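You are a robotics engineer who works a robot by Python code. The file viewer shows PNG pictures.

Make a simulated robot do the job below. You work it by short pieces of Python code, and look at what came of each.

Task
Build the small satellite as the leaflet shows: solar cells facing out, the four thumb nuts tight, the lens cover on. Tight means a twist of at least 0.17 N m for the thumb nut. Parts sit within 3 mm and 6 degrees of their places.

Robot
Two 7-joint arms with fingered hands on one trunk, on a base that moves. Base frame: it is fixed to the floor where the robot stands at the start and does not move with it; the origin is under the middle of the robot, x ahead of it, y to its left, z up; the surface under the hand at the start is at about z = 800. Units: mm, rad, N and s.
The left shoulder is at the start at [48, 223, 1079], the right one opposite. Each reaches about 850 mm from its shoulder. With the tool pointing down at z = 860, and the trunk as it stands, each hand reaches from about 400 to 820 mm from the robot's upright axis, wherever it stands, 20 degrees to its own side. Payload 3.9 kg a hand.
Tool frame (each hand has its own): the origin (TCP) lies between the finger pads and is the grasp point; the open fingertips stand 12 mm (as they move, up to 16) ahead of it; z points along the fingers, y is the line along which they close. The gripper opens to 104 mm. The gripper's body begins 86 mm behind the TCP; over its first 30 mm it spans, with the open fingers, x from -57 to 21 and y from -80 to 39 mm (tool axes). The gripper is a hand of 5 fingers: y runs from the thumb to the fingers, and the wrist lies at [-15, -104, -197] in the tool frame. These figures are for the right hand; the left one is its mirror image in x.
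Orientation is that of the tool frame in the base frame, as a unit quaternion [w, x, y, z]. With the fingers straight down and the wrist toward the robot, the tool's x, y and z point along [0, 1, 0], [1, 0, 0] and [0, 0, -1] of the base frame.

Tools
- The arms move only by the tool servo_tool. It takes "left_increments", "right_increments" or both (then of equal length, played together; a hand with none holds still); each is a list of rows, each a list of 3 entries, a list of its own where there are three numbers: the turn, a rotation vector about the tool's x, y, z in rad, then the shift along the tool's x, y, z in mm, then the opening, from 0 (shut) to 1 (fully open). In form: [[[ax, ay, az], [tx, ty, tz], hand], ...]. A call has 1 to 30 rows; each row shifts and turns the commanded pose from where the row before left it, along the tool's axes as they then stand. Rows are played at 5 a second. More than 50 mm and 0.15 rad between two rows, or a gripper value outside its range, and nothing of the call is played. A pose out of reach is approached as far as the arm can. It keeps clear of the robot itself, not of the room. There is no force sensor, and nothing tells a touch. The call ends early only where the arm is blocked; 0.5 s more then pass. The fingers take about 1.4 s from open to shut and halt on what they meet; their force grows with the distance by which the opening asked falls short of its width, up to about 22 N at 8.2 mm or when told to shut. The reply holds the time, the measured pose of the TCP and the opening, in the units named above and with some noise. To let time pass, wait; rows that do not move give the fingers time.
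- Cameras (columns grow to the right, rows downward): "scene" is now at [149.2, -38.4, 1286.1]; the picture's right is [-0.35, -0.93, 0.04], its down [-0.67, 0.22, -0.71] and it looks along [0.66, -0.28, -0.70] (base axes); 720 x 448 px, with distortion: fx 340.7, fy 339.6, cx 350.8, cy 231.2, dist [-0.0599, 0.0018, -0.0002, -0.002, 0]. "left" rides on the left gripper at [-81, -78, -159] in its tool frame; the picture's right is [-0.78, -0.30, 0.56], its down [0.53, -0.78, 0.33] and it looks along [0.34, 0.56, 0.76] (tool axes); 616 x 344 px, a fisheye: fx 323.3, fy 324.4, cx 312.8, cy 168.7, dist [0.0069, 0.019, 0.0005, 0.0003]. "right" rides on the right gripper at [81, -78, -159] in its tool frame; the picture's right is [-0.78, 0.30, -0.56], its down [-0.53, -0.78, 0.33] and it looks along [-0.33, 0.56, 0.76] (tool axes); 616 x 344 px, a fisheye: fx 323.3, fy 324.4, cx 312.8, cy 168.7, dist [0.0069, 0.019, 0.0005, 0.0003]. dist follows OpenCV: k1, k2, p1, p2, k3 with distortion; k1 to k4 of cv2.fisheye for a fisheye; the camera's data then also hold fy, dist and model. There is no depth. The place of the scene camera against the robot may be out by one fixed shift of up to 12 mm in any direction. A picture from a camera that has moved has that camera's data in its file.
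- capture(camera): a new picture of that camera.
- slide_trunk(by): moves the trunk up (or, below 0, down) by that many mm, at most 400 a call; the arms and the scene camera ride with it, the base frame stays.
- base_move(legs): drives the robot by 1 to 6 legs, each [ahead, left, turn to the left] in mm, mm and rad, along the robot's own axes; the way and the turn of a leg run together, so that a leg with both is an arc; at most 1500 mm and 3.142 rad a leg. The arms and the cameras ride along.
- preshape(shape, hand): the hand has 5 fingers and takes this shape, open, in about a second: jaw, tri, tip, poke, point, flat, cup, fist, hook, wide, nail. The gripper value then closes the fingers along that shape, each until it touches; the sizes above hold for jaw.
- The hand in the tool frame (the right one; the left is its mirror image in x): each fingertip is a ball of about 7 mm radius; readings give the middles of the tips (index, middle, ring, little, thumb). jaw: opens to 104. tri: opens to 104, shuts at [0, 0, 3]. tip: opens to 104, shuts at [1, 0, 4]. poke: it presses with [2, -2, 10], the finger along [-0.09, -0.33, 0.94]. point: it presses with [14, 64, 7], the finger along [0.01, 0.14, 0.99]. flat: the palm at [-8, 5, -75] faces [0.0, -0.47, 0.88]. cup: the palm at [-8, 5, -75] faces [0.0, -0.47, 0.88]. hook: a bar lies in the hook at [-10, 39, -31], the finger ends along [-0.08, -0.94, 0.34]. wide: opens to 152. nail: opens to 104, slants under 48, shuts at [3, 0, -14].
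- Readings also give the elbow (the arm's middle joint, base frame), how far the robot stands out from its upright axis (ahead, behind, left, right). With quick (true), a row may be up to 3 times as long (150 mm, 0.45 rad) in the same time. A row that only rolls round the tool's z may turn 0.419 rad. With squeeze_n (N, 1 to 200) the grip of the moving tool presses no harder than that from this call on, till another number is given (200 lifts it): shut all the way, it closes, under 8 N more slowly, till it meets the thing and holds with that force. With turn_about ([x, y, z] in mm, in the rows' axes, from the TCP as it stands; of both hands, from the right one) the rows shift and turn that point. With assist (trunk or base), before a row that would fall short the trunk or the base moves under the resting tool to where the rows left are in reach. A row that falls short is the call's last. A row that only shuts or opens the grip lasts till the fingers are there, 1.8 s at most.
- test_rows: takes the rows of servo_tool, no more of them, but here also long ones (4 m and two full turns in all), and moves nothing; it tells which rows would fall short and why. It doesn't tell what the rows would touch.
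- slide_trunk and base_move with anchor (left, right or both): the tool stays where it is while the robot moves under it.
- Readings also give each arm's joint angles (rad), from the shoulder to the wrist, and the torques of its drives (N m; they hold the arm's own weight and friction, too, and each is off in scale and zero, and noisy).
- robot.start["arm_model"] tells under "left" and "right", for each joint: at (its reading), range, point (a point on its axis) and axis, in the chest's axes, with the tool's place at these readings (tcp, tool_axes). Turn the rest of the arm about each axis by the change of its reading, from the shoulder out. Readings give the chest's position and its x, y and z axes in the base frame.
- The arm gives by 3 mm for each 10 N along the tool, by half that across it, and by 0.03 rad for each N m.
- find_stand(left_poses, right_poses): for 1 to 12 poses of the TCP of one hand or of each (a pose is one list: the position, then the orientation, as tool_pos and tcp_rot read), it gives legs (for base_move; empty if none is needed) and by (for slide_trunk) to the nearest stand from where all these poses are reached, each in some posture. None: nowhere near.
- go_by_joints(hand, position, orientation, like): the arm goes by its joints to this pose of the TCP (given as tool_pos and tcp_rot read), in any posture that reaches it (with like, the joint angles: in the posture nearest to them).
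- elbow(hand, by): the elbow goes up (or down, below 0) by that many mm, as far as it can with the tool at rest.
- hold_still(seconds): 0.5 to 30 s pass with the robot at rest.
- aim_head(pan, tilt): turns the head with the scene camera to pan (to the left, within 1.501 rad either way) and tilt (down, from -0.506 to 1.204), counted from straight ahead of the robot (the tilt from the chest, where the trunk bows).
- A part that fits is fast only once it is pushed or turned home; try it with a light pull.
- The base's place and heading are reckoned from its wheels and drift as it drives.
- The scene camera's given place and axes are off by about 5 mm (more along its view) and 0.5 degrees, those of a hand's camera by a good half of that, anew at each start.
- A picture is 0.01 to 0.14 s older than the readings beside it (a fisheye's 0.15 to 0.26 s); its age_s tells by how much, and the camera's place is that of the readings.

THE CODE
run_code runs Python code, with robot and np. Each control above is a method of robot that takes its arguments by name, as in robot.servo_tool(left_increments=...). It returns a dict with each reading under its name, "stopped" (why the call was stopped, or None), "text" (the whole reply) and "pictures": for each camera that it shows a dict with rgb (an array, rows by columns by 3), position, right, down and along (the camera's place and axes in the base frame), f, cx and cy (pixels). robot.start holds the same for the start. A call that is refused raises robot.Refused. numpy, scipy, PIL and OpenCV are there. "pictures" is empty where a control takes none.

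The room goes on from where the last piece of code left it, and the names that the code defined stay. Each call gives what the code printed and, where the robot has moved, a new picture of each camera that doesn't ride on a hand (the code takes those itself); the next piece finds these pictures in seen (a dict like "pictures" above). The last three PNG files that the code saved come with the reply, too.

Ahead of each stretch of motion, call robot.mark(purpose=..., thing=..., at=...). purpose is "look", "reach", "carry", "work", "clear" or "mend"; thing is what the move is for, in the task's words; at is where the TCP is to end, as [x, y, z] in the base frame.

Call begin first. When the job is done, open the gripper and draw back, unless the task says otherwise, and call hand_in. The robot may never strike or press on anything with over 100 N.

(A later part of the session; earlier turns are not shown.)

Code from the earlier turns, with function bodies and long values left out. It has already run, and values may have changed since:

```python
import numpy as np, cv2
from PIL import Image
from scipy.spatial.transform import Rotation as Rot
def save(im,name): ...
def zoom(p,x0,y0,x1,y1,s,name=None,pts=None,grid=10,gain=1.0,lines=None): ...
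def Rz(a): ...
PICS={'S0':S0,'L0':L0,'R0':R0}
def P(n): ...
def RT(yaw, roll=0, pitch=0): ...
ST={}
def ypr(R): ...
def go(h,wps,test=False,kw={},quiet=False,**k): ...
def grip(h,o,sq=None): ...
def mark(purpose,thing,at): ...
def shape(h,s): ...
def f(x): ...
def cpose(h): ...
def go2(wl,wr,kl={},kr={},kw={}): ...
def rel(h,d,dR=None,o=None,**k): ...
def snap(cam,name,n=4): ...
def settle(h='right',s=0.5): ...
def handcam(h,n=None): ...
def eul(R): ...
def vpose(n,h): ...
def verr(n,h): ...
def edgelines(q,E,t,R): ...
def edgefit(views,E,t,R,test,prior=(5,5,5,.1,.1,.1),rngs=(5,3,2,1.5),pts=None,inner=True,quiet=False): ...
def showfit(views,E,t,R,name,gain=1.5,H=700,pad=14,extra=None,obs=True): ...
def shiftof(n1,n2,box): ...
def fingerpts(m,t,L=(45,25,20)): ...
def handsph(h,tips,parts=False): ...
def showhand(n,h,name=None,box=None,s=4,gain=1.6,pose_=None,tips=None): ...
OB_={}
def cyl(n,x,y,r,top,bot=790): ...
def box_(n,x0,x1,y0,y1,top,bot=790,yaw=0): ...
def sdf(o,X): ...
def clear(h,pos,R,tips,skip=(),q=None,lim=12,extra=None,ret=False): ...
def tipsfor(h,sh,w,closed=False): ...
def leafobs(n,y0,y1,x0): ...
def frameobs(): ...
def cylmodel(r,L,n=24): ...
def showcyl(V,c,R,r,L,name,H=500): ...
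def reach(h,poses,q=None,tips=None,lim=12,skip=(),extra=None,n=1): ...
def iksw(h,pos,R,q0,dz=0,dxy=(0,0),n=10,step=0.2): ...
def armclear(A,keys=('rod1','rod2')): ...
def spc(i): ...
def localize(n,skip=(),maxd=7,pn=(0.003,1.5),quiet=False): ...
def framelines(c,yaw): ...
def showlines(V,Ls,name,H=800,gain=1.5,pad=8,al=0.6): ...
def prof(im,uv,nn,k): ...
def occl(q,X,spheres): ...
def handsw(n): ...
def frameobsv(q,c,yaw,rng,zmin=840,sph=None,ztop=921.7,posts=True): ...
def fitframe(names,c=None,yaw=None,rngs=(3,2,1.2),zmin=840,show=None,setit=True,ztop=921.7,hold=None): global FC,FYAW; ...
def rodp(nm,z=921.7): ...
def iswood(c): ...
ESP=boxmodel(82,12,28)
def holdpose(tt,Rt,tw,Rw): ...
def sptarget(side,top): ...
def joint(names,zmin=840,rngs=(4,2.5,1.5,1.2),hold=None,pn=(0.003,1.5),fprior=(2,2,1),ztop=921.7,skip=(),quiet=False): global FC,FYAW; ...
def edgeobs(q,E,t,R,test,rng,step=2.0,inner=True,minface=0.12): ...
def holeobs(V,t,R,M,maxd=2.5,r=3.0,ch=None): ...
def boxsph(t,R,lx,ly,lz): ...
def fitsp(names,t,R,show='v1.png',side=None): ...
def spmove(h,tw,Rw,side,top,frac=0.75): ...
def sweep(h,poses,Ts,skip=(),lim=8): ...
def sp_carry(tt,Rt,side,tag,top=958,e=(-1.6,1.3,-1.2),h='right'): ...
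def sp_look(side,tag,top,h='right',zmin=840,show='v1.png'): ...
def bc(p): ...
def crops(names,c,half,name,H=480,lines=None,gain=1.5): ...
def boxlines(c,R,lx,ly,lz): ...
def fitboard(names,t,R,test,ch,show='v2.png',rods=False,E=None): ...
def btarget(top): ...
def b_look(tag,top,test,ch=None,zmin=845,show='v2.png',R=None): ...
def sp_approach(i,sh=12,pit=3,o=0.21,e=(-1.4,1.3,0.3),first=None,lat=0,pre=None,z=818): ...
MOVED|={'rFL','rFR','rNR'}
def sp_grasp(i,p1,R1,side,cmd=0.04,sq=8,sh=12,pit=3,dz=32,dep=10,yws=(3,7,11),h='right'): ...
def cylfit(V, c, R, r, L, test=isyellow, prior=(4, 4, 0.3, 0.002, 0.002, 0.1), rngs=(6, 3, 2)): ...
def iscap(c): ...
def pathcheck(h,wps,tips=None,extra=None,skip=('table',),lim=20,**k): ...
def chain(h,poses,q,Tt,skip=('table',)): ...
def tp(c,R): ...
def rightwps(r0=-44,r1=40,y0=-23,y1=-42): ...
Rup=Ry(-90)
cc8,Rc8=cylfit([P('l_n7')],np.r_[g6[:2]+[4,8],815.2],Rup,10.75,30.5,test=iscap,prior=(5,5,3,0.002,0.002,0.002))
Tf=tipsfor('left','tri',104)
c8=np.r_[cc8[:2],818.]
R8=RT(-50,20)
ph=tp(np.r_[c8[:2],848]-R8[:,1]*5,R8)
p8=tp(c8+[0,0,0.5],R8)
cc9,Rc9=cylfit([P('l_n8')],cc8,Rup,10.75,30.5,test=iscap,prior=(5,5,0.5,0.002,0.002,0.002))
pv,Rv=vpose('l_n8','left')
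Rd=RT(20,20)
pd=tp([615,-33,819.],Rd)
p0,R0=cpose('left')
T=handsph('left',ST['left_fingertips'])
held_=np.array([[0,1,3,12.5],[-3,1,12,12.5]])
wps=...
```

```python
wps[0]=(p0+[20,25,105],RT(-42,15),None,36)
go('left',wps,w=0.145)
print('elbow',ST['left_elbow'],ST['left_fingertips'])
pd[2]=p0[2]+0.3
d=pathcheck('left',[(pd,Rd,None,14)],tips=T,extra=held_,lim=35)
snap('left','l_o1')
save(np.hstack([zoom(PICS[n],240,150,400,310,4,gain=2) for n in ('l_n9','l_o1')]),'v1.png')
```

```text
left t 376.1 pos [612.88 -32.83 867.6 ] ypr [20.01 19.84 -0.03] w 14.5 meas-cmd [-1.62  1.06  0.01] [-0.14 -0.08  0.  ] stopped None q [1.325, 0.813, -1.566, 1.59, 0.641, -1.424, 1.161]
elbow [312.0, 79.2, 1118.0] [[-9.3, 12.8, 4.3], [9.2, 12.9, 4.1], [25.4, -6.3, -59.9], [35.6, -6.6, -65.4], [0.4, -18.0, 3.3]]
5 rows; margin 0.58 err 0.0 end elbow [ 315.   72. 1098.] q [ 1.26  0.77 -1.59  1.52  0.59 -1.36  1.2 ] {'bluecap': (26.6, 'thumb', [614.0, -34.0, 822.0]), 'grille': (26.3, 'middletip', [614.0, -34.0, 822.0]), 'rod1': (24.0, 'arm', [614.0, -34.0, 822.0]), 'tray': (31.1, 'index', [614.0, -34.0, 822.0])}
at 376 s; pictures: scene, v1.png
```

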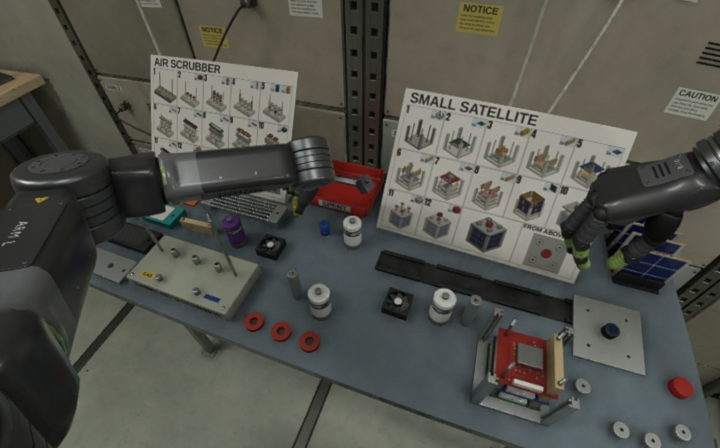

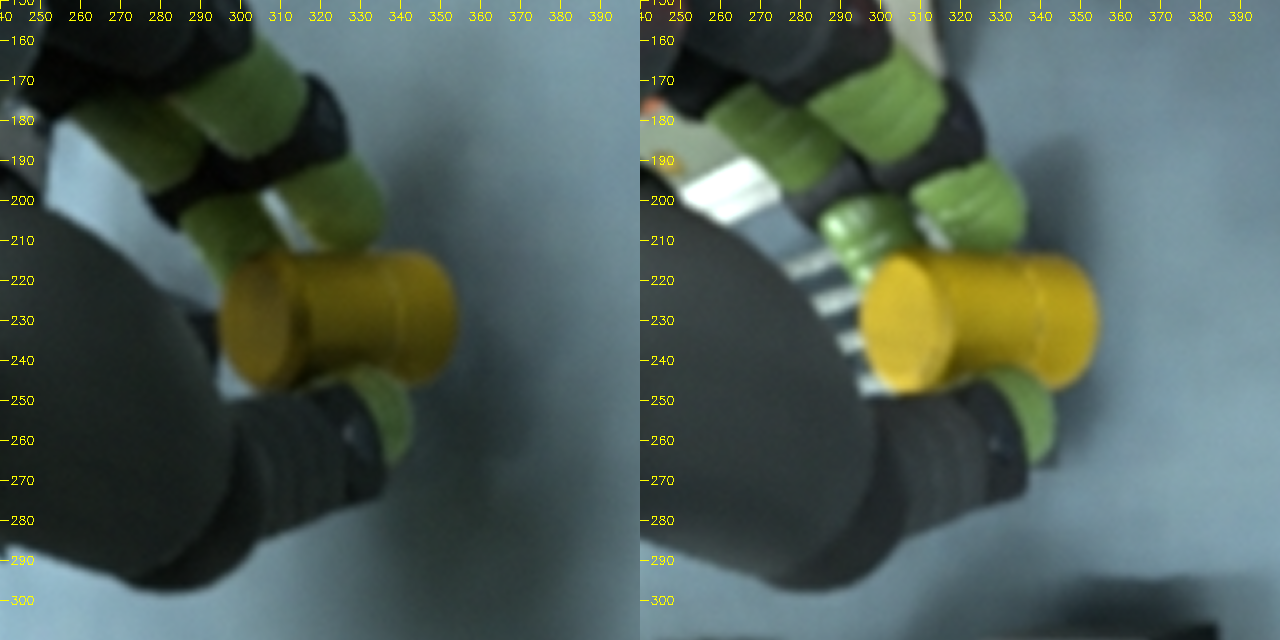

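```python
go('left',[(pd+[0,0,6],Rd,None,16),(pd+[0,0,0.3],Rd,None,6)],blend=2)
grip('left',0.33,200)
mark('clear','yellow cap',pd+[0,0,70])
go('left',[(pd+[0,0,70],Rd,0.33,24)])
snap('left','l_o2'); snap('scene','s_o2')
zoom(PICS['l_o2'],200,100,460,344,4,'v1.png',gain=1.5)
cyl('yellowcap',615,-33,11.5,831)
```

```text
left t 377.6 pos [613.98 -32.73 823.2 ] ypr [20.01 19.84 -0.03] w 14.2 meas-cmd [-0.52  1.16  0.51] [-0.14 -0.08  0.  ] stopped None q [1.265, 0.777, -1.611, 1.517, 0.59, -1.344, 1.211]
left t 379.2 pos [613.88 -33.03 823.  ] ypr [20.01 19.84 -0.03] w 31.6 meas-cmd [-0.62  0.86  0.31] [-0.14 -0.08  0.  ] stopped None q [1.264, 0.777, -1.611, 1.518, 0.59, -1.344, 1.213]
[[-8.6, 23.7, 4.2], [8.3, 25.0, 3.9], [25.9, -7.1, -56.1], [36.3, -7.2, -62.4], [0.0, -25.2, 4.4]]
left t 380.7 pos [614.78 -33.13 891.9 ] ypr [20.01 19.84 -0.03] w 31.6 meas-cmd [ 0.28  0.76 -0.49] [-0.14 -0.08  0.  ] stopped None q [1.389, 0.827, -1.581, 1.62, 0.686, -1.454, 1.147]
at 381 s; pictures: scene, v1.png
```

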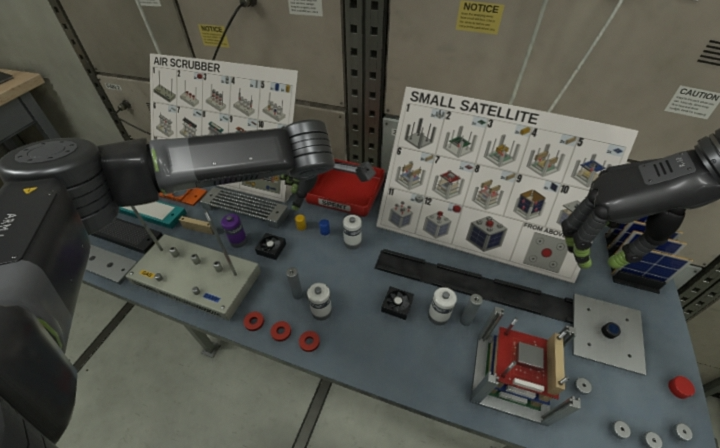

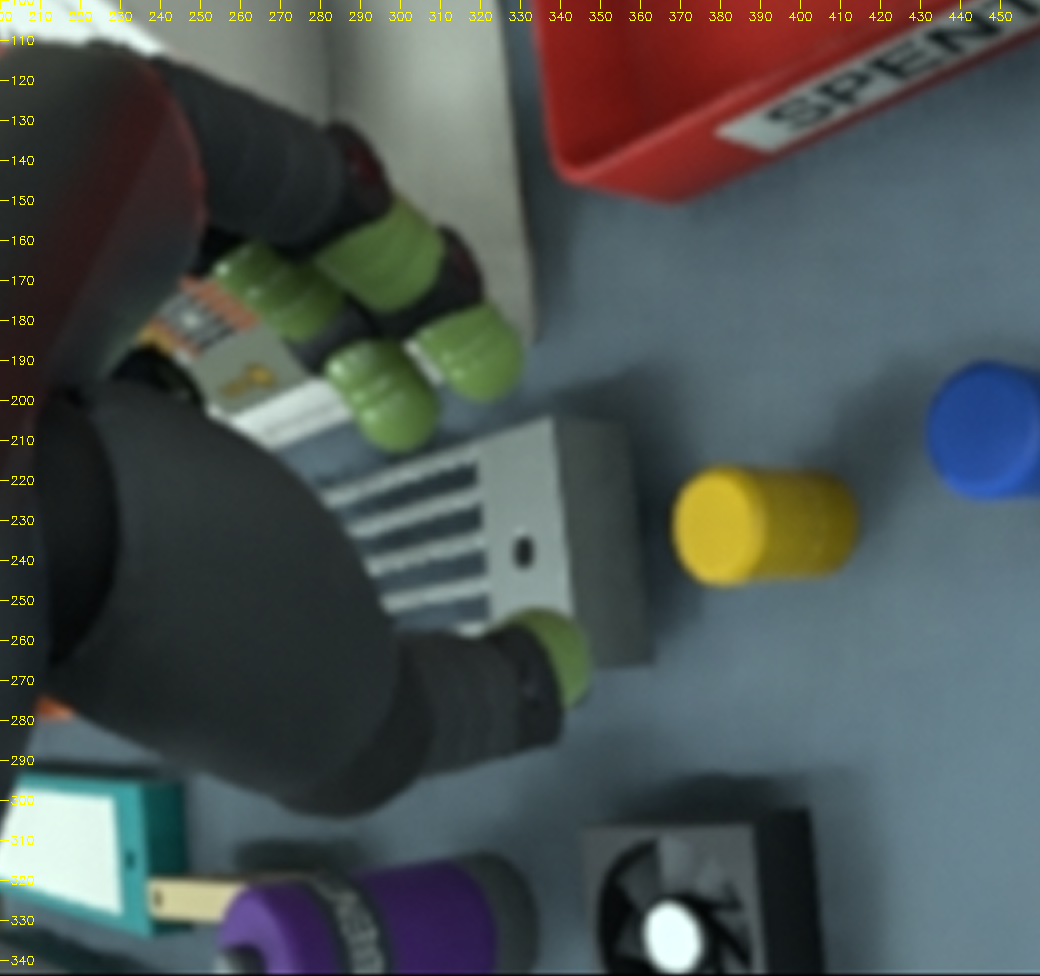

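```python
print(spc(6))
```

```text
(array([525.46, 189.12, 828.15]), np.float64(93.6439501328113))
at 381 s; pictures: none, as the robot has not moved
```

```python
c6,y6=spc(6); Tr=tipsfor('left','tri',24)
for roll,pit,sh in ((21,10,0),(21,8,0),(15,10,0),(15,10,-10),(21,6,0),(10,10,-10)):
    R6=RT(y6-90,roll,pit); p6=np.r_[c6[:2],819.5]+Rz(y6)@[sh,0,0]
    wps=[(np.array([590,30,955.]),RT(12,20,8),0.24,36),(np.array([535,165,945.]),R6,0.22,36),(p6+[0,0,28],R6,0.22,26),(p6,R6,0.22,10)]
    print(roll,pit,sh); pathcheck('left',wps,tips=Tr,lim=40,skip=('table','sp6'))
```

```text
21 10 0
15 rows; margin 0.54 err 0.0 end elbow [ 187.  169. 1142.] q [ 1.27  1.29 -1.64  1.5   0.89 -0.88  0.53] {'rod1': (20.0, 'cam', [525.0, 189.0, 820.0]), 'grille': (15.6, 'index', [525.0, 189.0, 820.0]), 'scrub': (24.5, 'thumbtip', [525.0, 189.0, 820.0]), 'teal': (36.8, 'middletip', [525.0, 189.0, 820.0]), 'rod2': (38.4, 'wrist', [525.0, 189.0, 820.0])}
21 8 0
15 rows; margin 0.54 err 0.0 end elbow [ 181.  171. 1144.] q [ 1.26  1.3  -1.65  1.52  0.86 -0.84  0.56] {'rod1': (14.2, 'cam', [526.0, 187.0, 854.0]), 'grille': (17.0, 'index', [525.0, 189.0, 820.0]), 'scrub': (23.8, 'thumbtip', [525.0, 189.0, 820.0]), 'teal': (37.0, 'middletip', [525.0, 189.0, 820.0]), 'rod2': (35.3, 'wrist', [525.0, 189.0, 820.0])}
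15 10 0
15 rows; margin 0.54 err 0.0 end elbow [ 181.  171. 1144.] q [ 1.26  1.3  -1.62  1.45  1.06 -0.81  0.42] {'rod1': (26.9, 'cam', [525.0, 189.0, 820.0]), 'grille': (16.6, 'index', [525.0, 189.0, 820.0]), 'scrub': (24.6, 'thumbtip', [525.0, 189.0, 820.0]), 'rod2': (21.1, 'wrist', [525.0, 189.0, 820.0]), 'teal': (37.2, 'middletip', [525.0, 189.0, 820.0])}
15 10 -10
15 rows; margin 0.54 err 0.0 end elbow [ 183.  170. 1143.] q [ 1.26  1.3  -1.62  1.48  1.03 -0.83  0.46] {'rod1': (22.1, 'cam', [526.0, 179.0, 820.0]), 'grille': (16.1, 'index', [526.0, 179.0, 820.0]), 'scrub': (25.2, 'thumbtip', [526.0, 179.0, 820.0]), 'rod2': (29.7, 'wrist', [526.0, 179.0, 820.0])}
21 6 0
15 rows; margin 0.54 err 0.0 end elbow [ 175.  172. 1145.] q [ 1.25  1.32 -1.65  1.54  0.82 -0.81  0.6 ] {'rod1': (8.6, 'cam', [526.0, 187.0, 854.0]), 'grille': (18.2, 'index', [525.0, 189.0, 820.0]), 'scrub': (22.9, 'thumbtip', [525.0, 189.0, 820.0]), 'rod2': (32.4, 'wrist', [525.0, 189.0, 820.0]), 'teal': (37.2, 'middletip', [525.0, 189.0, 820.0])}
10 10 -10
15 rows; margin 0.54 err 0.0 end elbow [ 179.  171. 1144.] q [ 1.25  1.31 -1.6   1.43  1.18 -0.78  0.35] {'rod1': (29.3, 'cam', [526.0, 179.0, 820.0]), 'rod2': (15.6, 'wrist', [526.0, 179.0, 820.0]), 'grille': (16.3, 'middle', [526.0, 179.0, 820.0]), 'scrub': (25.2, 'thumbtip', [526.0, 179.0, 820.0]), 'teal': (39.5, 'little', [526.0, 179.0, 820.0])}
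at 381 s; pictures: none, as the robot has not moved
```

```python
R6=RT(y6-90,16,10); eL=np.array([0,0.5,-0.5]); p6=np.r_[c6[:2],819.5]+Rz(y6)@[-4,0,0]-R6@[0,0,3.4]*[1,1,0]-eL
wl=[(np.array([590,30,955.]),RT(12,18,8),0.24,36),(np.array([535,165,945.]),R6,0.22,36),(p6+[0,0,28],R6,0.22,26)]
wr=[(np.array([455,-630,1030.]),RT(90,0,2),0.19,30),(np.array([440,-665,950.]),RT(90),0.19,30)]
pathcheck('left',wl+[(p6,R6,0.22,10)],tips=Tr,lim=40,skip=('table','sp6')); pathcheck('right',wr,lim=40)
mark('reach','spacer',p6)
go2(wl,wr); settle('left')
snap('left','l_sp6a'); snap('scene','s_sp6a')
localize('l_sp6a'); e_=verr('l_sp6a','left')
q=handcam('left','l_sp6a'); pc,Rc=cpose('left'); t0=Rc.T@(np.r_[c6[:2],828.1]-pc-e_)
tt,Rt=edgefit([q],ESP,t0,Rc.T@Rz(y6),iswood,prior=(4,4,1,.005,.005,.02),rngs=(5,3,2,1.5))
print('expected',t0,'world',Rc@tt+pc,eul(Rc@Rt),ST['left_fingertips'],ST['left_elbow'])
zoom(PICS['l_sp6a'],160,100,460,344,4,'v1.png',gain=1.5,lines=edgelines(q,ESP,tt,Rt))
```

```text
15 rows; margin 0.55 err 0.0 end elbow [ 183.  170. 1143.] q [ 1.26  1.3  -1.62  1.47  1.01 -0.83  0.46] {'rod1': (23.4, 'cam', [526.0, 184.0, 820.0]), 'grille': (16.0, 'index', [526.0, 184.0, 820.0]), 'scrub': (25.6, 'thumbtip', [526.0, 184.0, 820.0]), 'rod2': (29.0, 'wrist', [526.0, 184.0, 820.0])}
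9 rows; margin 0.37 err 0.0 end elbow [ 181. -889. 1103.] q [ 0.81  1.21 -0.7   1.83  1.92 -1.42 -1.09] {}
left t 384.1 pos [525.47 183.36 846.2 ] ypr [ 3.8  15.75  9.88] w 23.6 meas-cmd [-0.89 -0.38 -1.8 ] [-0.24 -0.13  0.13] stopped None q [1.297, 1.323, -1.602, 1.497, 1.047, -0.876, 0.422]
right t 384.1 pos [ 440.41 -663.84  949.1 ] ypr [90.    0.11  0.  ] w 20.3 meas-cmd [ 0.41  1.16 -0.9 ] [-0.    0.11  0.  ] stopped None q [0.803, 1.201, -0.703, 1.824, 1.909, -1.421, -1.084]
left t 384.6 pos [525.37 183.06 846.2 ] ypr [ 3.8  15.75  9.88] w 23.6 meas-cmd [-0.99 -0.68 -1.8 ] [-0.24 -0.13  0.13] stopped None q [1.297, 1.323, -1.602, 1.497, 1.047, -0.876, 0.424]
l_sp6a loc 2 med 0.06 [-0.92  0.01  4.02 -0.51 -0.54  1.23] bad set()
vision [524.4  182.95 846.99] [ 4.09 15.69  9.96] vis-cmd [-1.96 -0.79 -1.01] [-0.31 -0.06  0.43]
edgefit [ 1.5   6.41 22.15] [-179.74   10.48 -163.99] n [129] med 0.19 sd [0.14 0.2  0.4  0.14 0.09 0.09]
expected [ 0.65  4.87 19.28] world [528.32 191.64 826.38] [93.26 -0.39  0.06] [[-9.2, 18.4, 3.5], [9.3, 19.0, 3.8], [24.9, -7.1, -55.2], [35.8, -8.3, -62.5], [0.2, -19.5, 3.4]] [176.1, 167.5, 1152.6]
at 385 s; pictures: scene, v1.png
```

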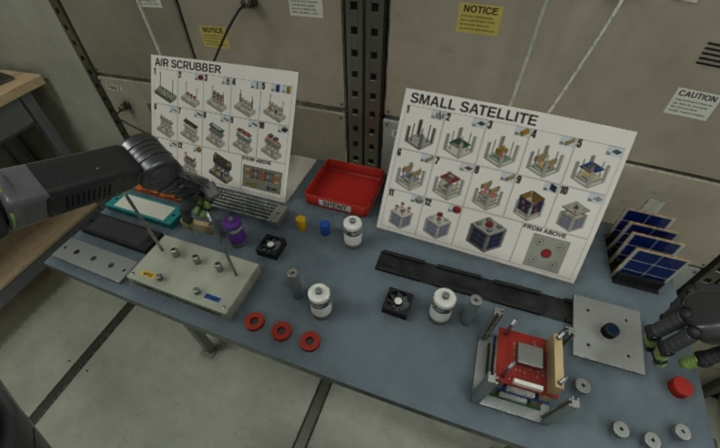

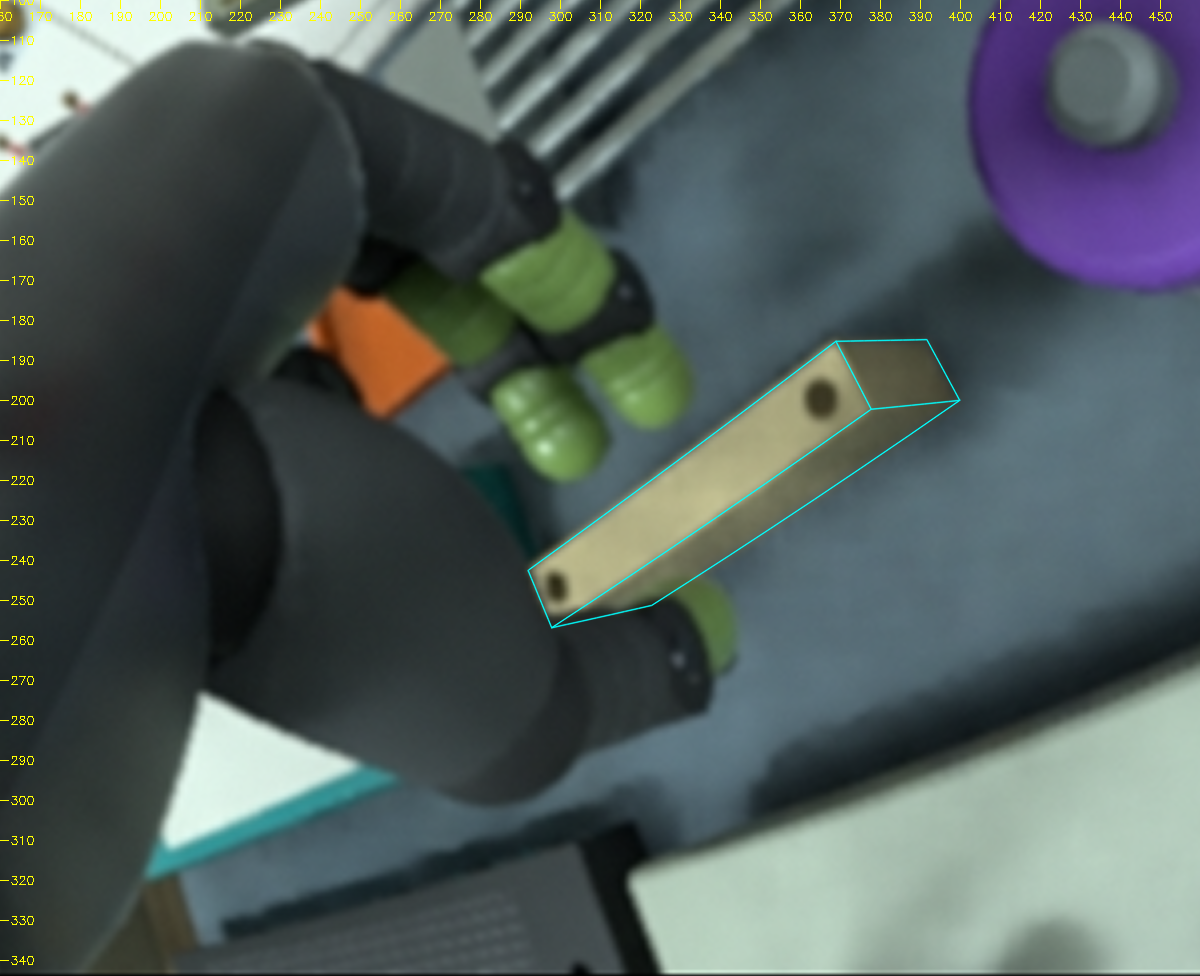

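```python
p6=p6+[1.3,0,0.3]
go('left',[(p6,R6,None,9)],quiet=True)
grip('left',0.04,8)
pg,Rg=cpose('left')
mark('carry','spacer',sptarget('L',900)[0])
rel('left',(0,0,32),v=12,quiet=True); settle('left'); print(ST['left_fingertips'])
MOVED.update({'sp6a','sp6b'}); OB_.pop('sp6',None)
snap('left','l_sp6b'); q=handcam('left','l_sp6b')
t0=Rg.T@(np.array([527.3,189.5,828])-pg); best=None
for da in (0,4,8):
    Rw0=Rot.from_rotvec(Rg[:,0]*np.radians(da)).as_matrix()@Rz(y6)
    t_,R_=edgefit([q],ESP,t0,Rg.T@Rw0,iswood,prior=(3,2,1,.05,.05,.1),rngs=(6,4,2,1.5)); k=len(edgefit.OB[0][1])
    if best is None or k>best[0]: best=(k,t_,R_)
tt,Rt=edgefit([q],ESP,best[1],best[2],iswood,prior=(3,2,1.5,.05,.05,.1),rngs=(2,1.5))
showfit([q],ESP,tt,Rt,'v1.png',gain=1.5,pad=30); print('t0',t0,'world R',eul(Rg@Rt))
```

```text
left t 387.5 pos [527.47 184.36 818.6 ] ypr [ 3.8  15.75  9.88] w 10.8 meas-cmd [-0.19  0.62 -1.7 ] [-0.24 -0.13  0.13] stopped None q [1.243, 1.286, -1.614, 1.445, 1.023, -0.81, 0.45]
[[-8.9, 12.0, 3.8], [8.4, 10.8, 4.1], [24.1, -7.3, -60.3], [35.6, -6.9, -66.8], [-0.1, -11.9, 1.6]]
left t 389.5 pos [527.57 183.66 849.4 ] ypr [ 3.8  15.75  9.88] w 10.9 meas-cmd [-0.09 -0.08 -2.9 ] [-0.24 -0.13  0.13] stopped None q [1.288, 1.321, -1.578, 1.492, 1.052, -0.888, 0.408]
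[[-8.9, 12.0, 3.8], [8.4, 10.8, 4.1], [25.8, -4.0, -65.6], [36.6, -5.3, -70.8], [-1.6, -11.7, 2.4]]
edgefit [ 8.19 -0.88 -6.51] [ 179.7     3.33 -164.07] n [90] med 0.19 sd [0.17 0.34 0.59 0.18 0.28 0.23]
edgefit [ 8.28 -0.7  -6.14] [ 179.76    3.25 -163.91] n [89] med 0.20 sd [0.15 0.31 0.53 0.18 0.28 0.22]
edgefit [ 8.18 -0.88 -6.57] [ 179.76    3.28 -164.09] n [92] med 0.19 sd [0.17 0.35 0.6  0.18 0.28 0.22]
edgefit [ 8.14 -1.04 -6.77] [ 179.65    3.32 -164.05] n [89] med 0.17 sd [0.12 0.24 0.4  0.17 0.28 0.2 ]
t0 [ 7.67 -1.   -5.72] world R [95.83  6.33 -0.21]
at 389 s; pictures: scene, v1.png
```

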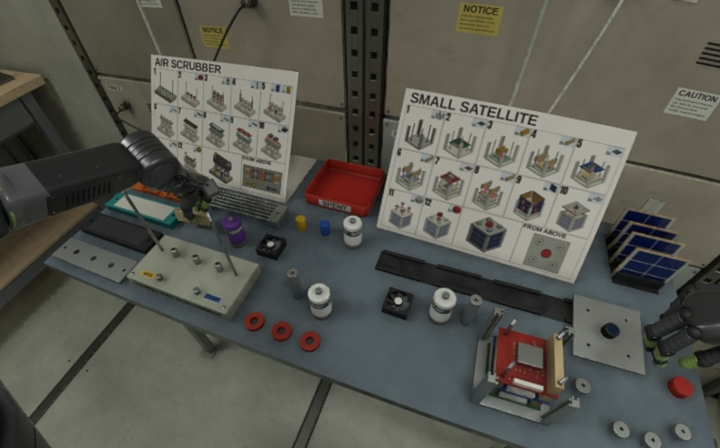

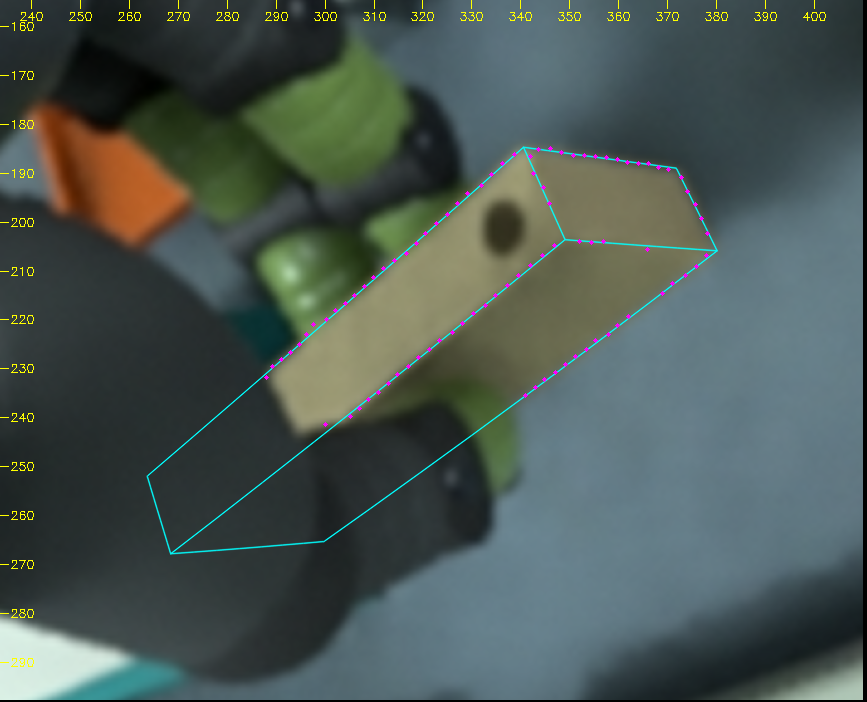

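```python
t2,R2=sptarget('L',955); p_,R_=holdpose(tt,Rt,t2,R2); eL=np.array([0.8,-0.6,-0.6]); p_=p_-eL; print(p_,ypr(R_))
pc,Rc=cpose('left'); T=handsph('left',ST['left_fingertips']); held_=boxsph(tt,Rt,82,12,28)
wps=[(np.array([535,165,955.]),None,None,30),(np.array([580,-20,975.]),RT(-15,16,6),None,46),(np.array([480,-370,975.]),RT(-78,16,3),None,46),(p_+[0,0,14],R_,None,30),(p_,R_,None,10)]
pathcheck('left',wps,tips=T,extra=held_,lim=30,blend=50)
for z in (955,920,901.5): 
    t2,R2=sptarget('L',z); pp,RR=holdpose(tt,Rt,t2,R2); print(z,clear('left',pp,RR,T,lim=12),clear('left',pp,RR,tipsfor('left','tri',20),lim=12))
```

```text
[ 409.74 -469.45  946.81] [-89.89  15.93   3.42]
24 rows; margin 0.44 err 0.0 end elbow [ 398.  -74. 1137.] q [ 1.46  0.27 -1.56  2.    1.07 -1.08  0.17] {'teal': (24.5, 'held', [528.0, 182.0, 862.0]), 'rod1': (26.6, 'cam', [528.0, 182.0, 862.0]), 'rodFL': (4.4, 'held', [410.0, -469.0, 947.0]), 'rodNL': (4.4, 'held', [410.0, -469.0, 947.0]), 'postNL': (28.0, 'held', [410.0, -469.0, 947.0]), 'postFL': (28.5, 'held', [410.0, -469.0, 947.0])}
955 [] []
920 [] []
901.5 [(-1.9, 'shield', 'indextip'), (6.0, 'board', 'indextip')] [(-3.9, 'shield', 'indextip'), (5.6, 'board', 'indextip')]
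at 389 s; pictures: none, as the robot has not moved
```

```python
mark('carry','spacer',p_-[0,0,45])
go('left',wps,blend=50); settle('left')
def sp_look3(tag,top,zmin=875):
    print(ST['left_fingertips']); t2,R2=sptarget('L',top)
    ns=['l_'+tag,'s_'+tag,'r_'+tag]
    for c,n in zip(('left','scene','right'),ns): snap(c,n)
    joint(ns,hold=boxsph(t2,R2,82,12,28),zmin=zmin); verr(ns[0],'left')
    tw,Rw=fitsp(ns,t2,R2,side='L',show='v1.png')
    pv,Rv=vpose(ns[0],'left'); print('in tool',Rv.T@(tw-pv),eul(Rv.T@Rw)); return tw,Rw
tw,Rw=sp_look3('sp6c',955)
```

```text
left t 395.3 pos [ 411.   -467.14  947.2 ] ypr [-89.49  16.11   2.94] w 10.7 meas-cmd [1.25 2.31 0.39] [-0.46 -0.18  0.27] stopped None q [1.463, 0.291, -1.56, 2.028, 1.058, -1.061, 0.18]
left t 395.8 pos [ 411.2  -467.14  947.2 ] ypr [-89.49  16.11   2.94] w 10.7 meas-cmd [1.45 2.31 0.39] [-0.46 -0.18  0.27] stopped None q [1.464, 0.291, -1.56, 2.026, 1.059, -1.061, 0.18]
[[-9.0, 10.6, 4.7], [9.0, 10.2, 3.2], [25.8, -4.0, -65.6], [36.6, -5.3, -70.8], [-0.1, -12.2, 2.1]]
frame [ 416.63 -503.03    0.47] [('l_sp6c', 121, 5, [0.8, 4.1, 1.2, 0.7, -2.3, -0.7]), ('s_sp6c', 40, 12, [-1.0, -0.7, -1.0, 0.4, 0.7, -0.6]), ('r_sp6c', 110, 6, [-0.3, -1.7, -0.4, 0.3, 2.7, -0.0])]
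vision [ 410.27 -469.78  946.6 ] [-89.46  15.62   2.98] vis-cmd [ 0.53 -0.33 -0.2 ] [-0.42  0.31  0.31]
edgefit [ 414.49 -467.06  958.29] [ 0.23 -0.84 -0.63] n [84, 65, 83] med 0.26 sd [0.07 0.06 0.06 0.16 0.11 0.12]
holes [('l_sp6c', [[0.02, 0.17]]), ('s_sp6c', [[-0.35, -0.0]]), ('r_sp6c', [[0.54, 0.31]])]
F bottom hole-rod [-1.55  1.43  8.97] top [-1.86  1.84]
N bottom hole-rod [-1.55  1.71  8.22] top [-1.86  2.12]
in tool [ 7.24 -3.21 -9.96] [-179.93    3.87 -165.01]
at 396 s; pictures: scene
```

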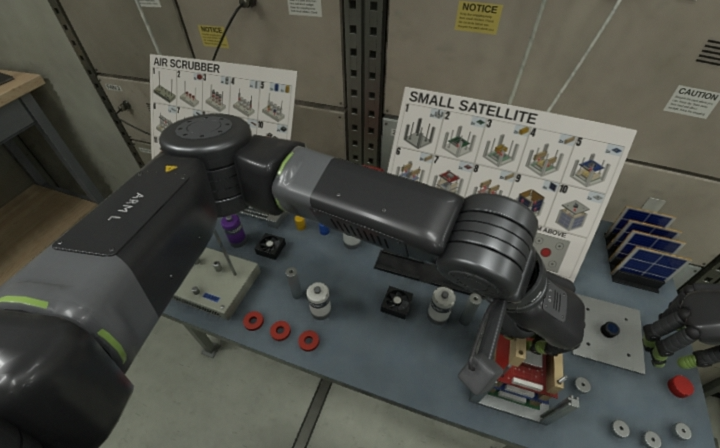

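View /tmp/v1.png

```text
The path /tmp/v1.png does not exist. Please provide a valid path.
```

```python
import os; print(os.getcwd()); im=np.array(Image.open('v1.png')); print(im.shape)
save(cv2.resize(im,None,fx=0.72,fy=0.72,interpolation=cv2.INTER_AREA),'v2.png')
```

```text
/workdir/runs/start0
(802, 2244, 3)
at 396 s; pictures: v2.png
```

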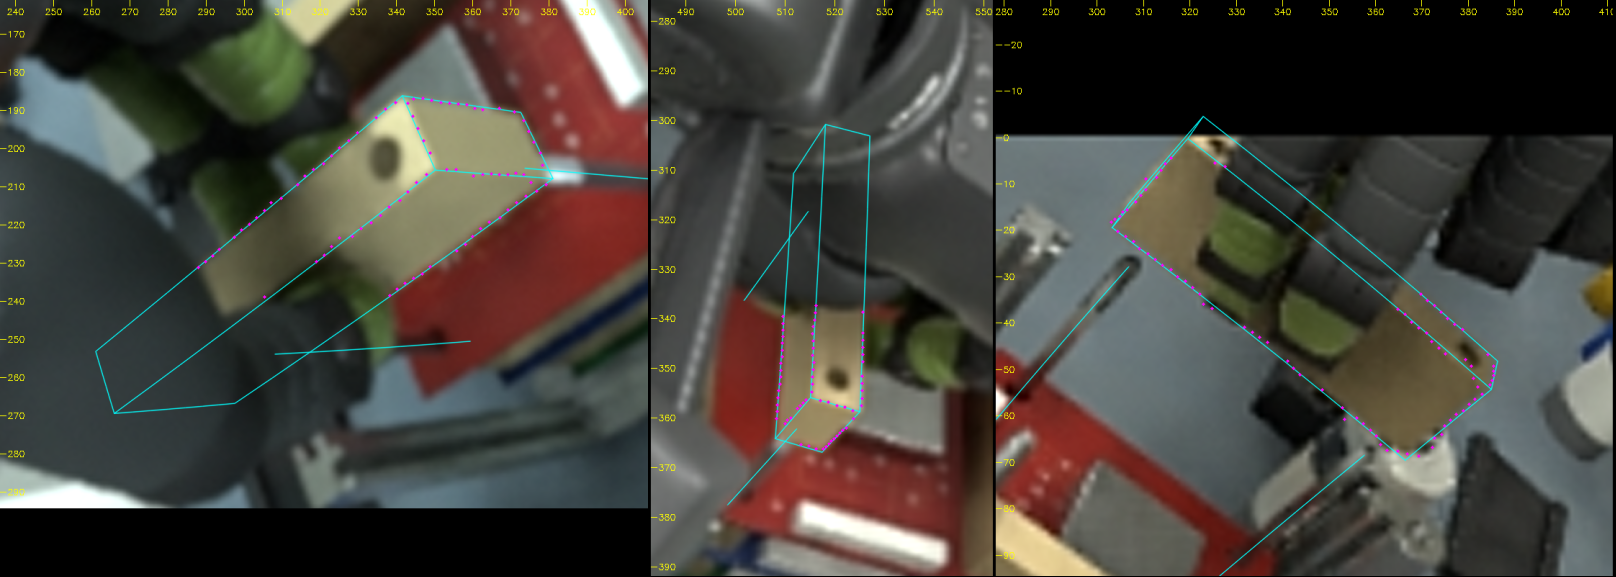

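```python
_showfit=showfit
def showfit(views,E,t,R,name,gain=1.5,H=700,pad=14,extra=None,obs=True):
    _showfit(views,E,t,R,name,gain,H,pad,extra,obs); im=np.array(Image.open(name))
    if im.shape[1]>1700: save(cv2.resize(im,None,fx=1700/im.shape[1],fy=1700/im.shape[1],interpolation=cv2.INTER_AREA),name)
p_,R_=spmove('left',tw,Rw,'L',952.7); pc,Rc=cpose('left'); print(p_-pc,ypr(R_))
go('left',[(p_+[-0.2,0.2,0],R_,None,4)]); settle('left')
tw,Rw=sp_look3('sp6d',952.7)
```

```text
[ 1.69 -1.77 -5.58] [-89.89  15.46   4.07]
left t 396.8 pos [ 411.1  -471.24  941.6 ] ypr [-89.97  15.53   4.05] w 10.7 meas-cmd [-0.14 -0.23  0.37] [-0.02 -0.07 -0.09] stopped None q [1.461, 0.271, -1.569, 1.998, 1.068, -1.066, 0.171]
left t 397.3 pos [ 411.1  -471.04  941.7 ] ypr [-89.97  15.64   4.05] w 10.4 meas-cmd [-0.14 -0.03  0.47] [-0.02 -0.19 -0.09] stopped None q [1.461, 0.271, -1.569, 2.0, 1.068, -1.066, 0.171]
[[-9.0, 10.6, 4.7], [7.9, 10.1, 4.2], [25.8, -4.0, -65.6], [36.6, -5.3, -70.8], [-0.1, -12.2, 2.1]]
frame [ 416.51 -503.01    0.59] [('l_sp6d', 121, 6, [0.5, 4.0, 1.9, 0.3, -2.8, -0.4]), ('s_sp6d', 38, 11, [-0.8, -0.9, -1.0, 0.2, 0.6, -0.7]), ('r_sp6d', 113, 6, [-0.7, -2.4, -0.5, 0.0, 2.7, 0.0])]
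vision [ 411.59 -472.64  940.99] [-89.69  15.25   4.08] vis-cmd [ 0.35 -1.63 -0.24] [0.01 0.21 0.2 ]
edgefit [ 416.35 -470.78  952.4 ] [-0.59  1.68  0.99] n [85, 48, 93] med 0.23 sd [0.07 0.06 0.06 0.14 0.12 0.12]
holes [('l_sp6d', [[-0.18, 0.04]]), ('s_sp6d', [[-0.11, 0.15]]), ('r_sp6d', [[0.22, -0.05], [-0.87, -0.23]])]
F bottom hole-rod [-0.3  -1.63  2.13] top [ 0.18 -2.45]
N bottom hole-rod [-0.29 -0.26  3.31] top [ 0.19 -1.09]
in tool [ 7.6  -2.53 -9.6 ] [-178.69    2.7  -163.85]
at 397 s; pictures: scene, v1.png
```

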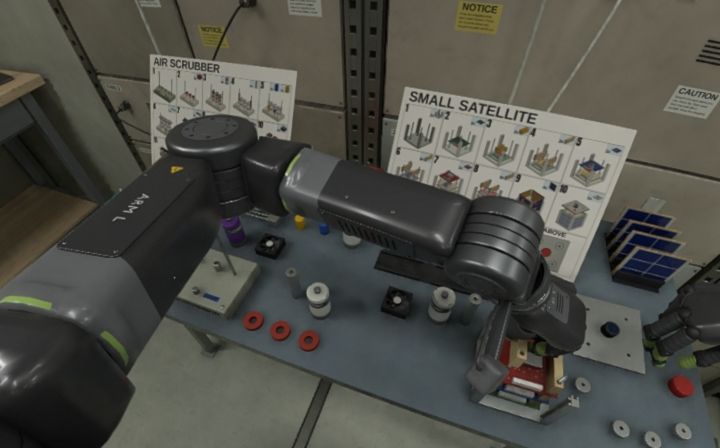

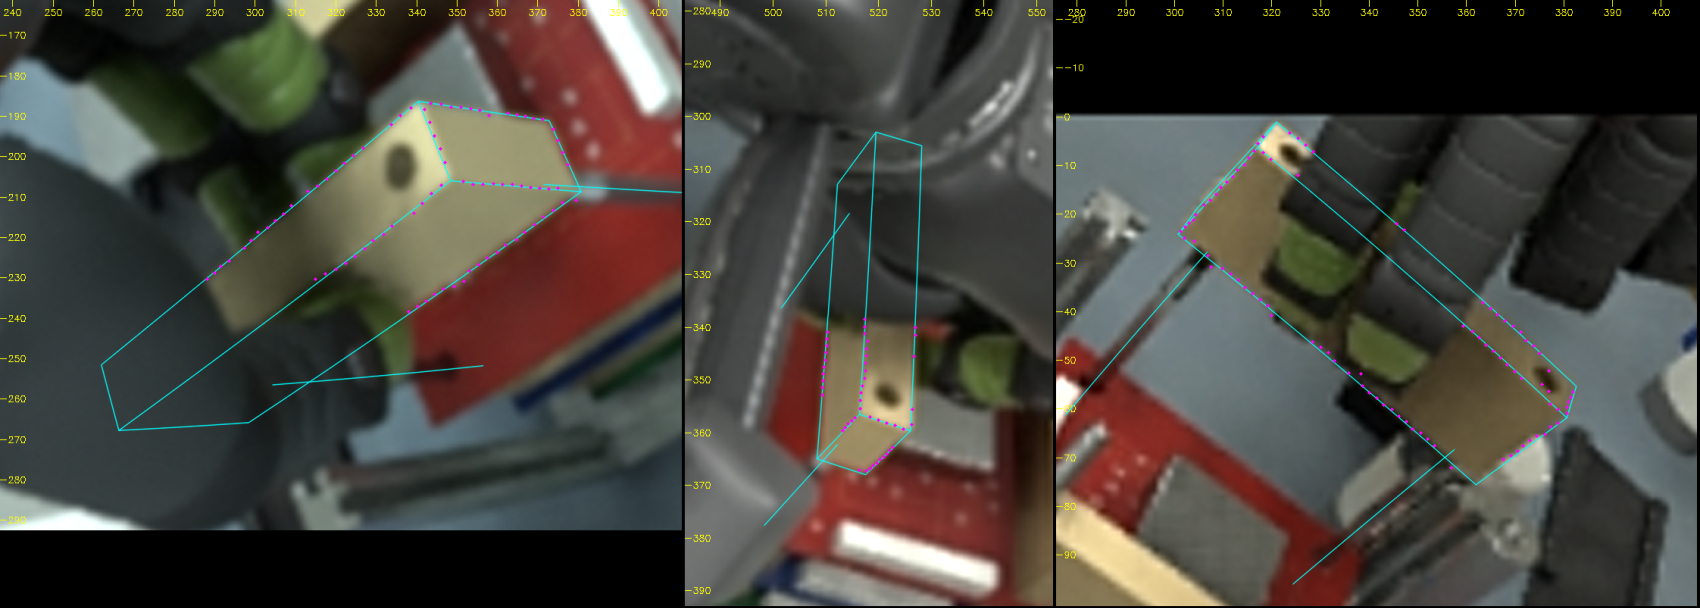

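```python
pc,Rc=cpose('left'); D=Rot.from_rotvec(np.radians([-0.6,-0.2,0.65])).as_matrix(); b=tw+Rw@[0,0,-28]
p_=b+[0.2,0.75,0]+D@(pc-b); R_=D@Rc
go('left',[(p_+[0,0,-0.7],R_,None,2),(p_+[0,0,-11],R_,None,3)],blend=0); settle('left')
tw,Rw=sp_look3('sp6e',941.5)
```

```text
left t 398.7 pos [ 413.6  -469.64  932.6 ] ypr [-89.21  15.78   3.48] w 9.7 meas-cmd [2.21 0.5  2.37] [ 0.04 -0.13 -0.13] stopped None q [1.436, 0.278, -1.581, 2.002, 1.026, -1.052, 0.183]
left t 399.2 pos [ 413.6  -469.74  932.7 ] ypr [-89.19  15.78   3.36] w 9.7 meas-cmd [2.21 0.4  2.47] [-0.08 -0.13 -0.14] stopped None q [1.436, 0.276, -1.581, 2.002, 1.026, -1.052, 0.185]
[[-9.0, 10.6, 4.7], [8.9, 10.3, 4.1], [25.8, -4.0, -65.6], [36.6, -5.3, -70.8], [-1.2, -12.6, 3.0]]
frame [ 416.54 -502.98    0.53] [('l_sp6e', 108, 5, [1.4, 5.5, 0.6, 1.6, -2.1, 0.8]), ('s_sp6e', 38, 11, [-0.9, -0.8, -1.0, 0.2, 0.6, -0.6]), ('r_sp6e', 103, 6, [-0.9, -2.1, -0.5, 0.1, 2.8, 0.0])]
vision [ 411.87 -472.65  930.68] [-89.12  15.44   3.43] vis-cmd [ 0.48 -2.51  0.45] [-0.01  0.21 -0.05]
edgefit [ 416.43 -469.69  941.97] [ 0.54 -0.23  0.54] n [89, 54, 86] med 0.26 sd [0.07 0.06 0.07 0.14 0.12 0.11]
holes [('l_sp6e', [[-0.03, 0.16]]), ('s_sp6e', [[-0.12, 0.17]]), ('r_sp6e', [[0.19, 0.15], [-2.28, -0.76]])]
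F bottom hole-rod [-0.06 -0.82 -8.04] top [ 0.2  -0.71]
N bottom hole-rod [-0.06 -0.83 -7.41] top [ 0.2  -0.71]
in tool [ 7.45 -3.47 -9.47] [-179.73    3.74 -164.04]
at 399 s; pictures: scene, v1.png
```

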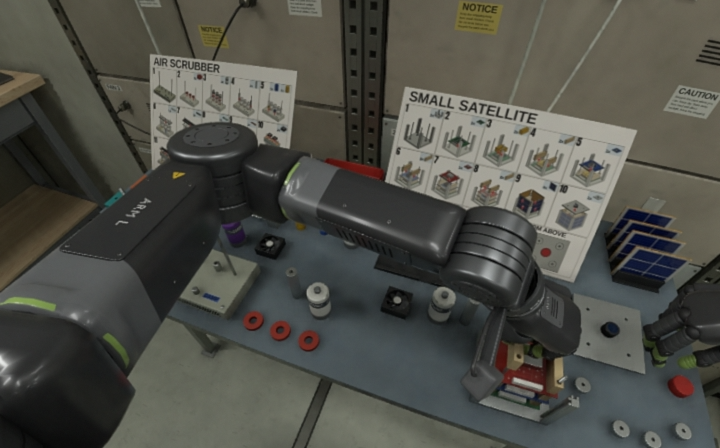

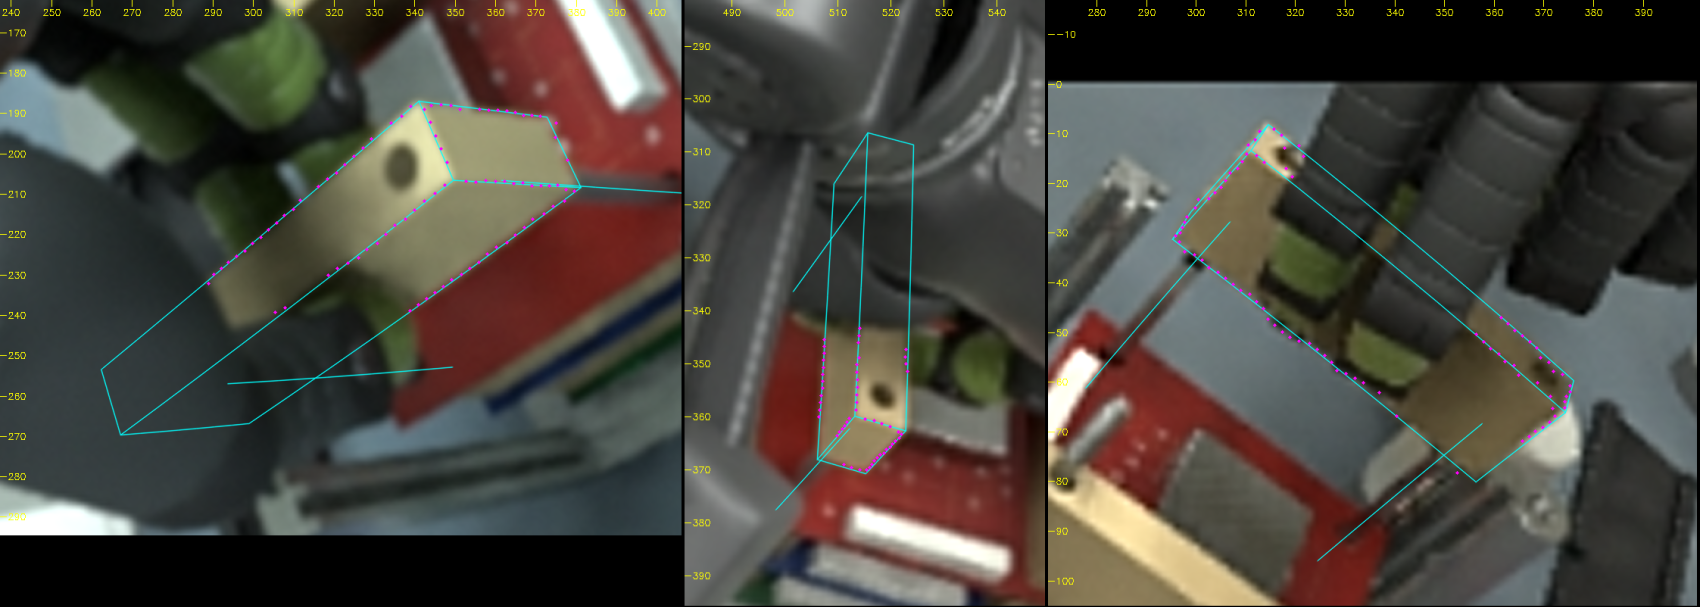

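```python
rel('left',(0,0.4,-34.5),v=9)
grip('left',0.2,200)
pc,Rc=cpose('left'); mark('clear','spacer',pc+[0,40,90])
go('left',[(pc+[0,0,50],None,None,22),(pc+[0,60,95],None,None,30)],blend=20)
for c,n in (('left','l_sp6f'),('scene','s_sp6f'),('right','r_sp6f')): snap(c,n)
ns=['l_sp6f','s_sp6f','r_sp6f']; joint(ns,zmin=903)
t2,R2=sptarget('L',901.5); tw,Rw=fitsp(ns,t2,R2,side='L',show='v1.png')
```

```text
left t 400.7 pos [ 411.9  -470.44  897.9 ] ypr [-89.19  15.78   3.36] w 11.1 meas-cmd [ 0.51 -0.7   2.17] [-0.08 -0.13 -0.14] stopped None q [1.368, 0.281, -1.627, 1.976, 0.942, -1.011, 0.178]
left t 402.2 pos [ 414.   -468.54  897.9 ] ypr [-89.09  15.67   3.46] w 18.9 meas-cmd [2.61 1.2  2.17] [ 0.02 -0.02 -0.01] stopped None q [1.368, 0.281, -1.627, 1.977, 0.944, -1.012, 0.178]
[[-7.4, 11.7, 3.2], [9.0, 16.2, 2.5], [25.8, -4.0, -65.6], [36.6, -5.3, -70.8], [-1.0, -16.9, 3.0]]
left t 404.0 pos [ 410.59 -409.64  992.7 ] ypr [-89.17  15.78   3.24] w 22.1 meas-cmd [-0.79  0.1   1.97] [-0.19 -0.13 -0.16] stopped None q [1.532, 0.473, -1.482, 2.149, 1.216, -1.094, 0.103]
frame [ 416.58 -503.22    0.57] [('l_sp6f', 114, 6, [2.2, 3.8, 2.9, 0.6, -5.7, -1.4]), ('s_sp6f', 102, 11, [-0.4, -0.7, -0.2, 0.3, -0.2, -0.9]), ('r_sp6f', 97, 6, [-2.4, -4.4, -1.2, -0.6, 3.7, -0.1])]
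edgefit [ 416.08 -468.6   902.03] [ 0.55 -0.04 -0.06] n [118, 129, 129] med 0.15 sd [0.06 0.03 0.05 0.13 0.1  0.07]
holes [('l_sp6f', [[-0.06, -0.24], [-0.03, -0.24]]), ('s_sp6f', [[0.46, 0.16]]), ('r_sp6f', [[-1.02, 0.74], [0.04, 0.07]])]
F bottom hole-rod [ -0.13   0.6  -47.64] top [-0.16  0.62]
N bottom hole-rod [ -0.13   0.62 -47.71] top [-0.16  0.64]
at 404 s; pictures: scene, v1.png
```

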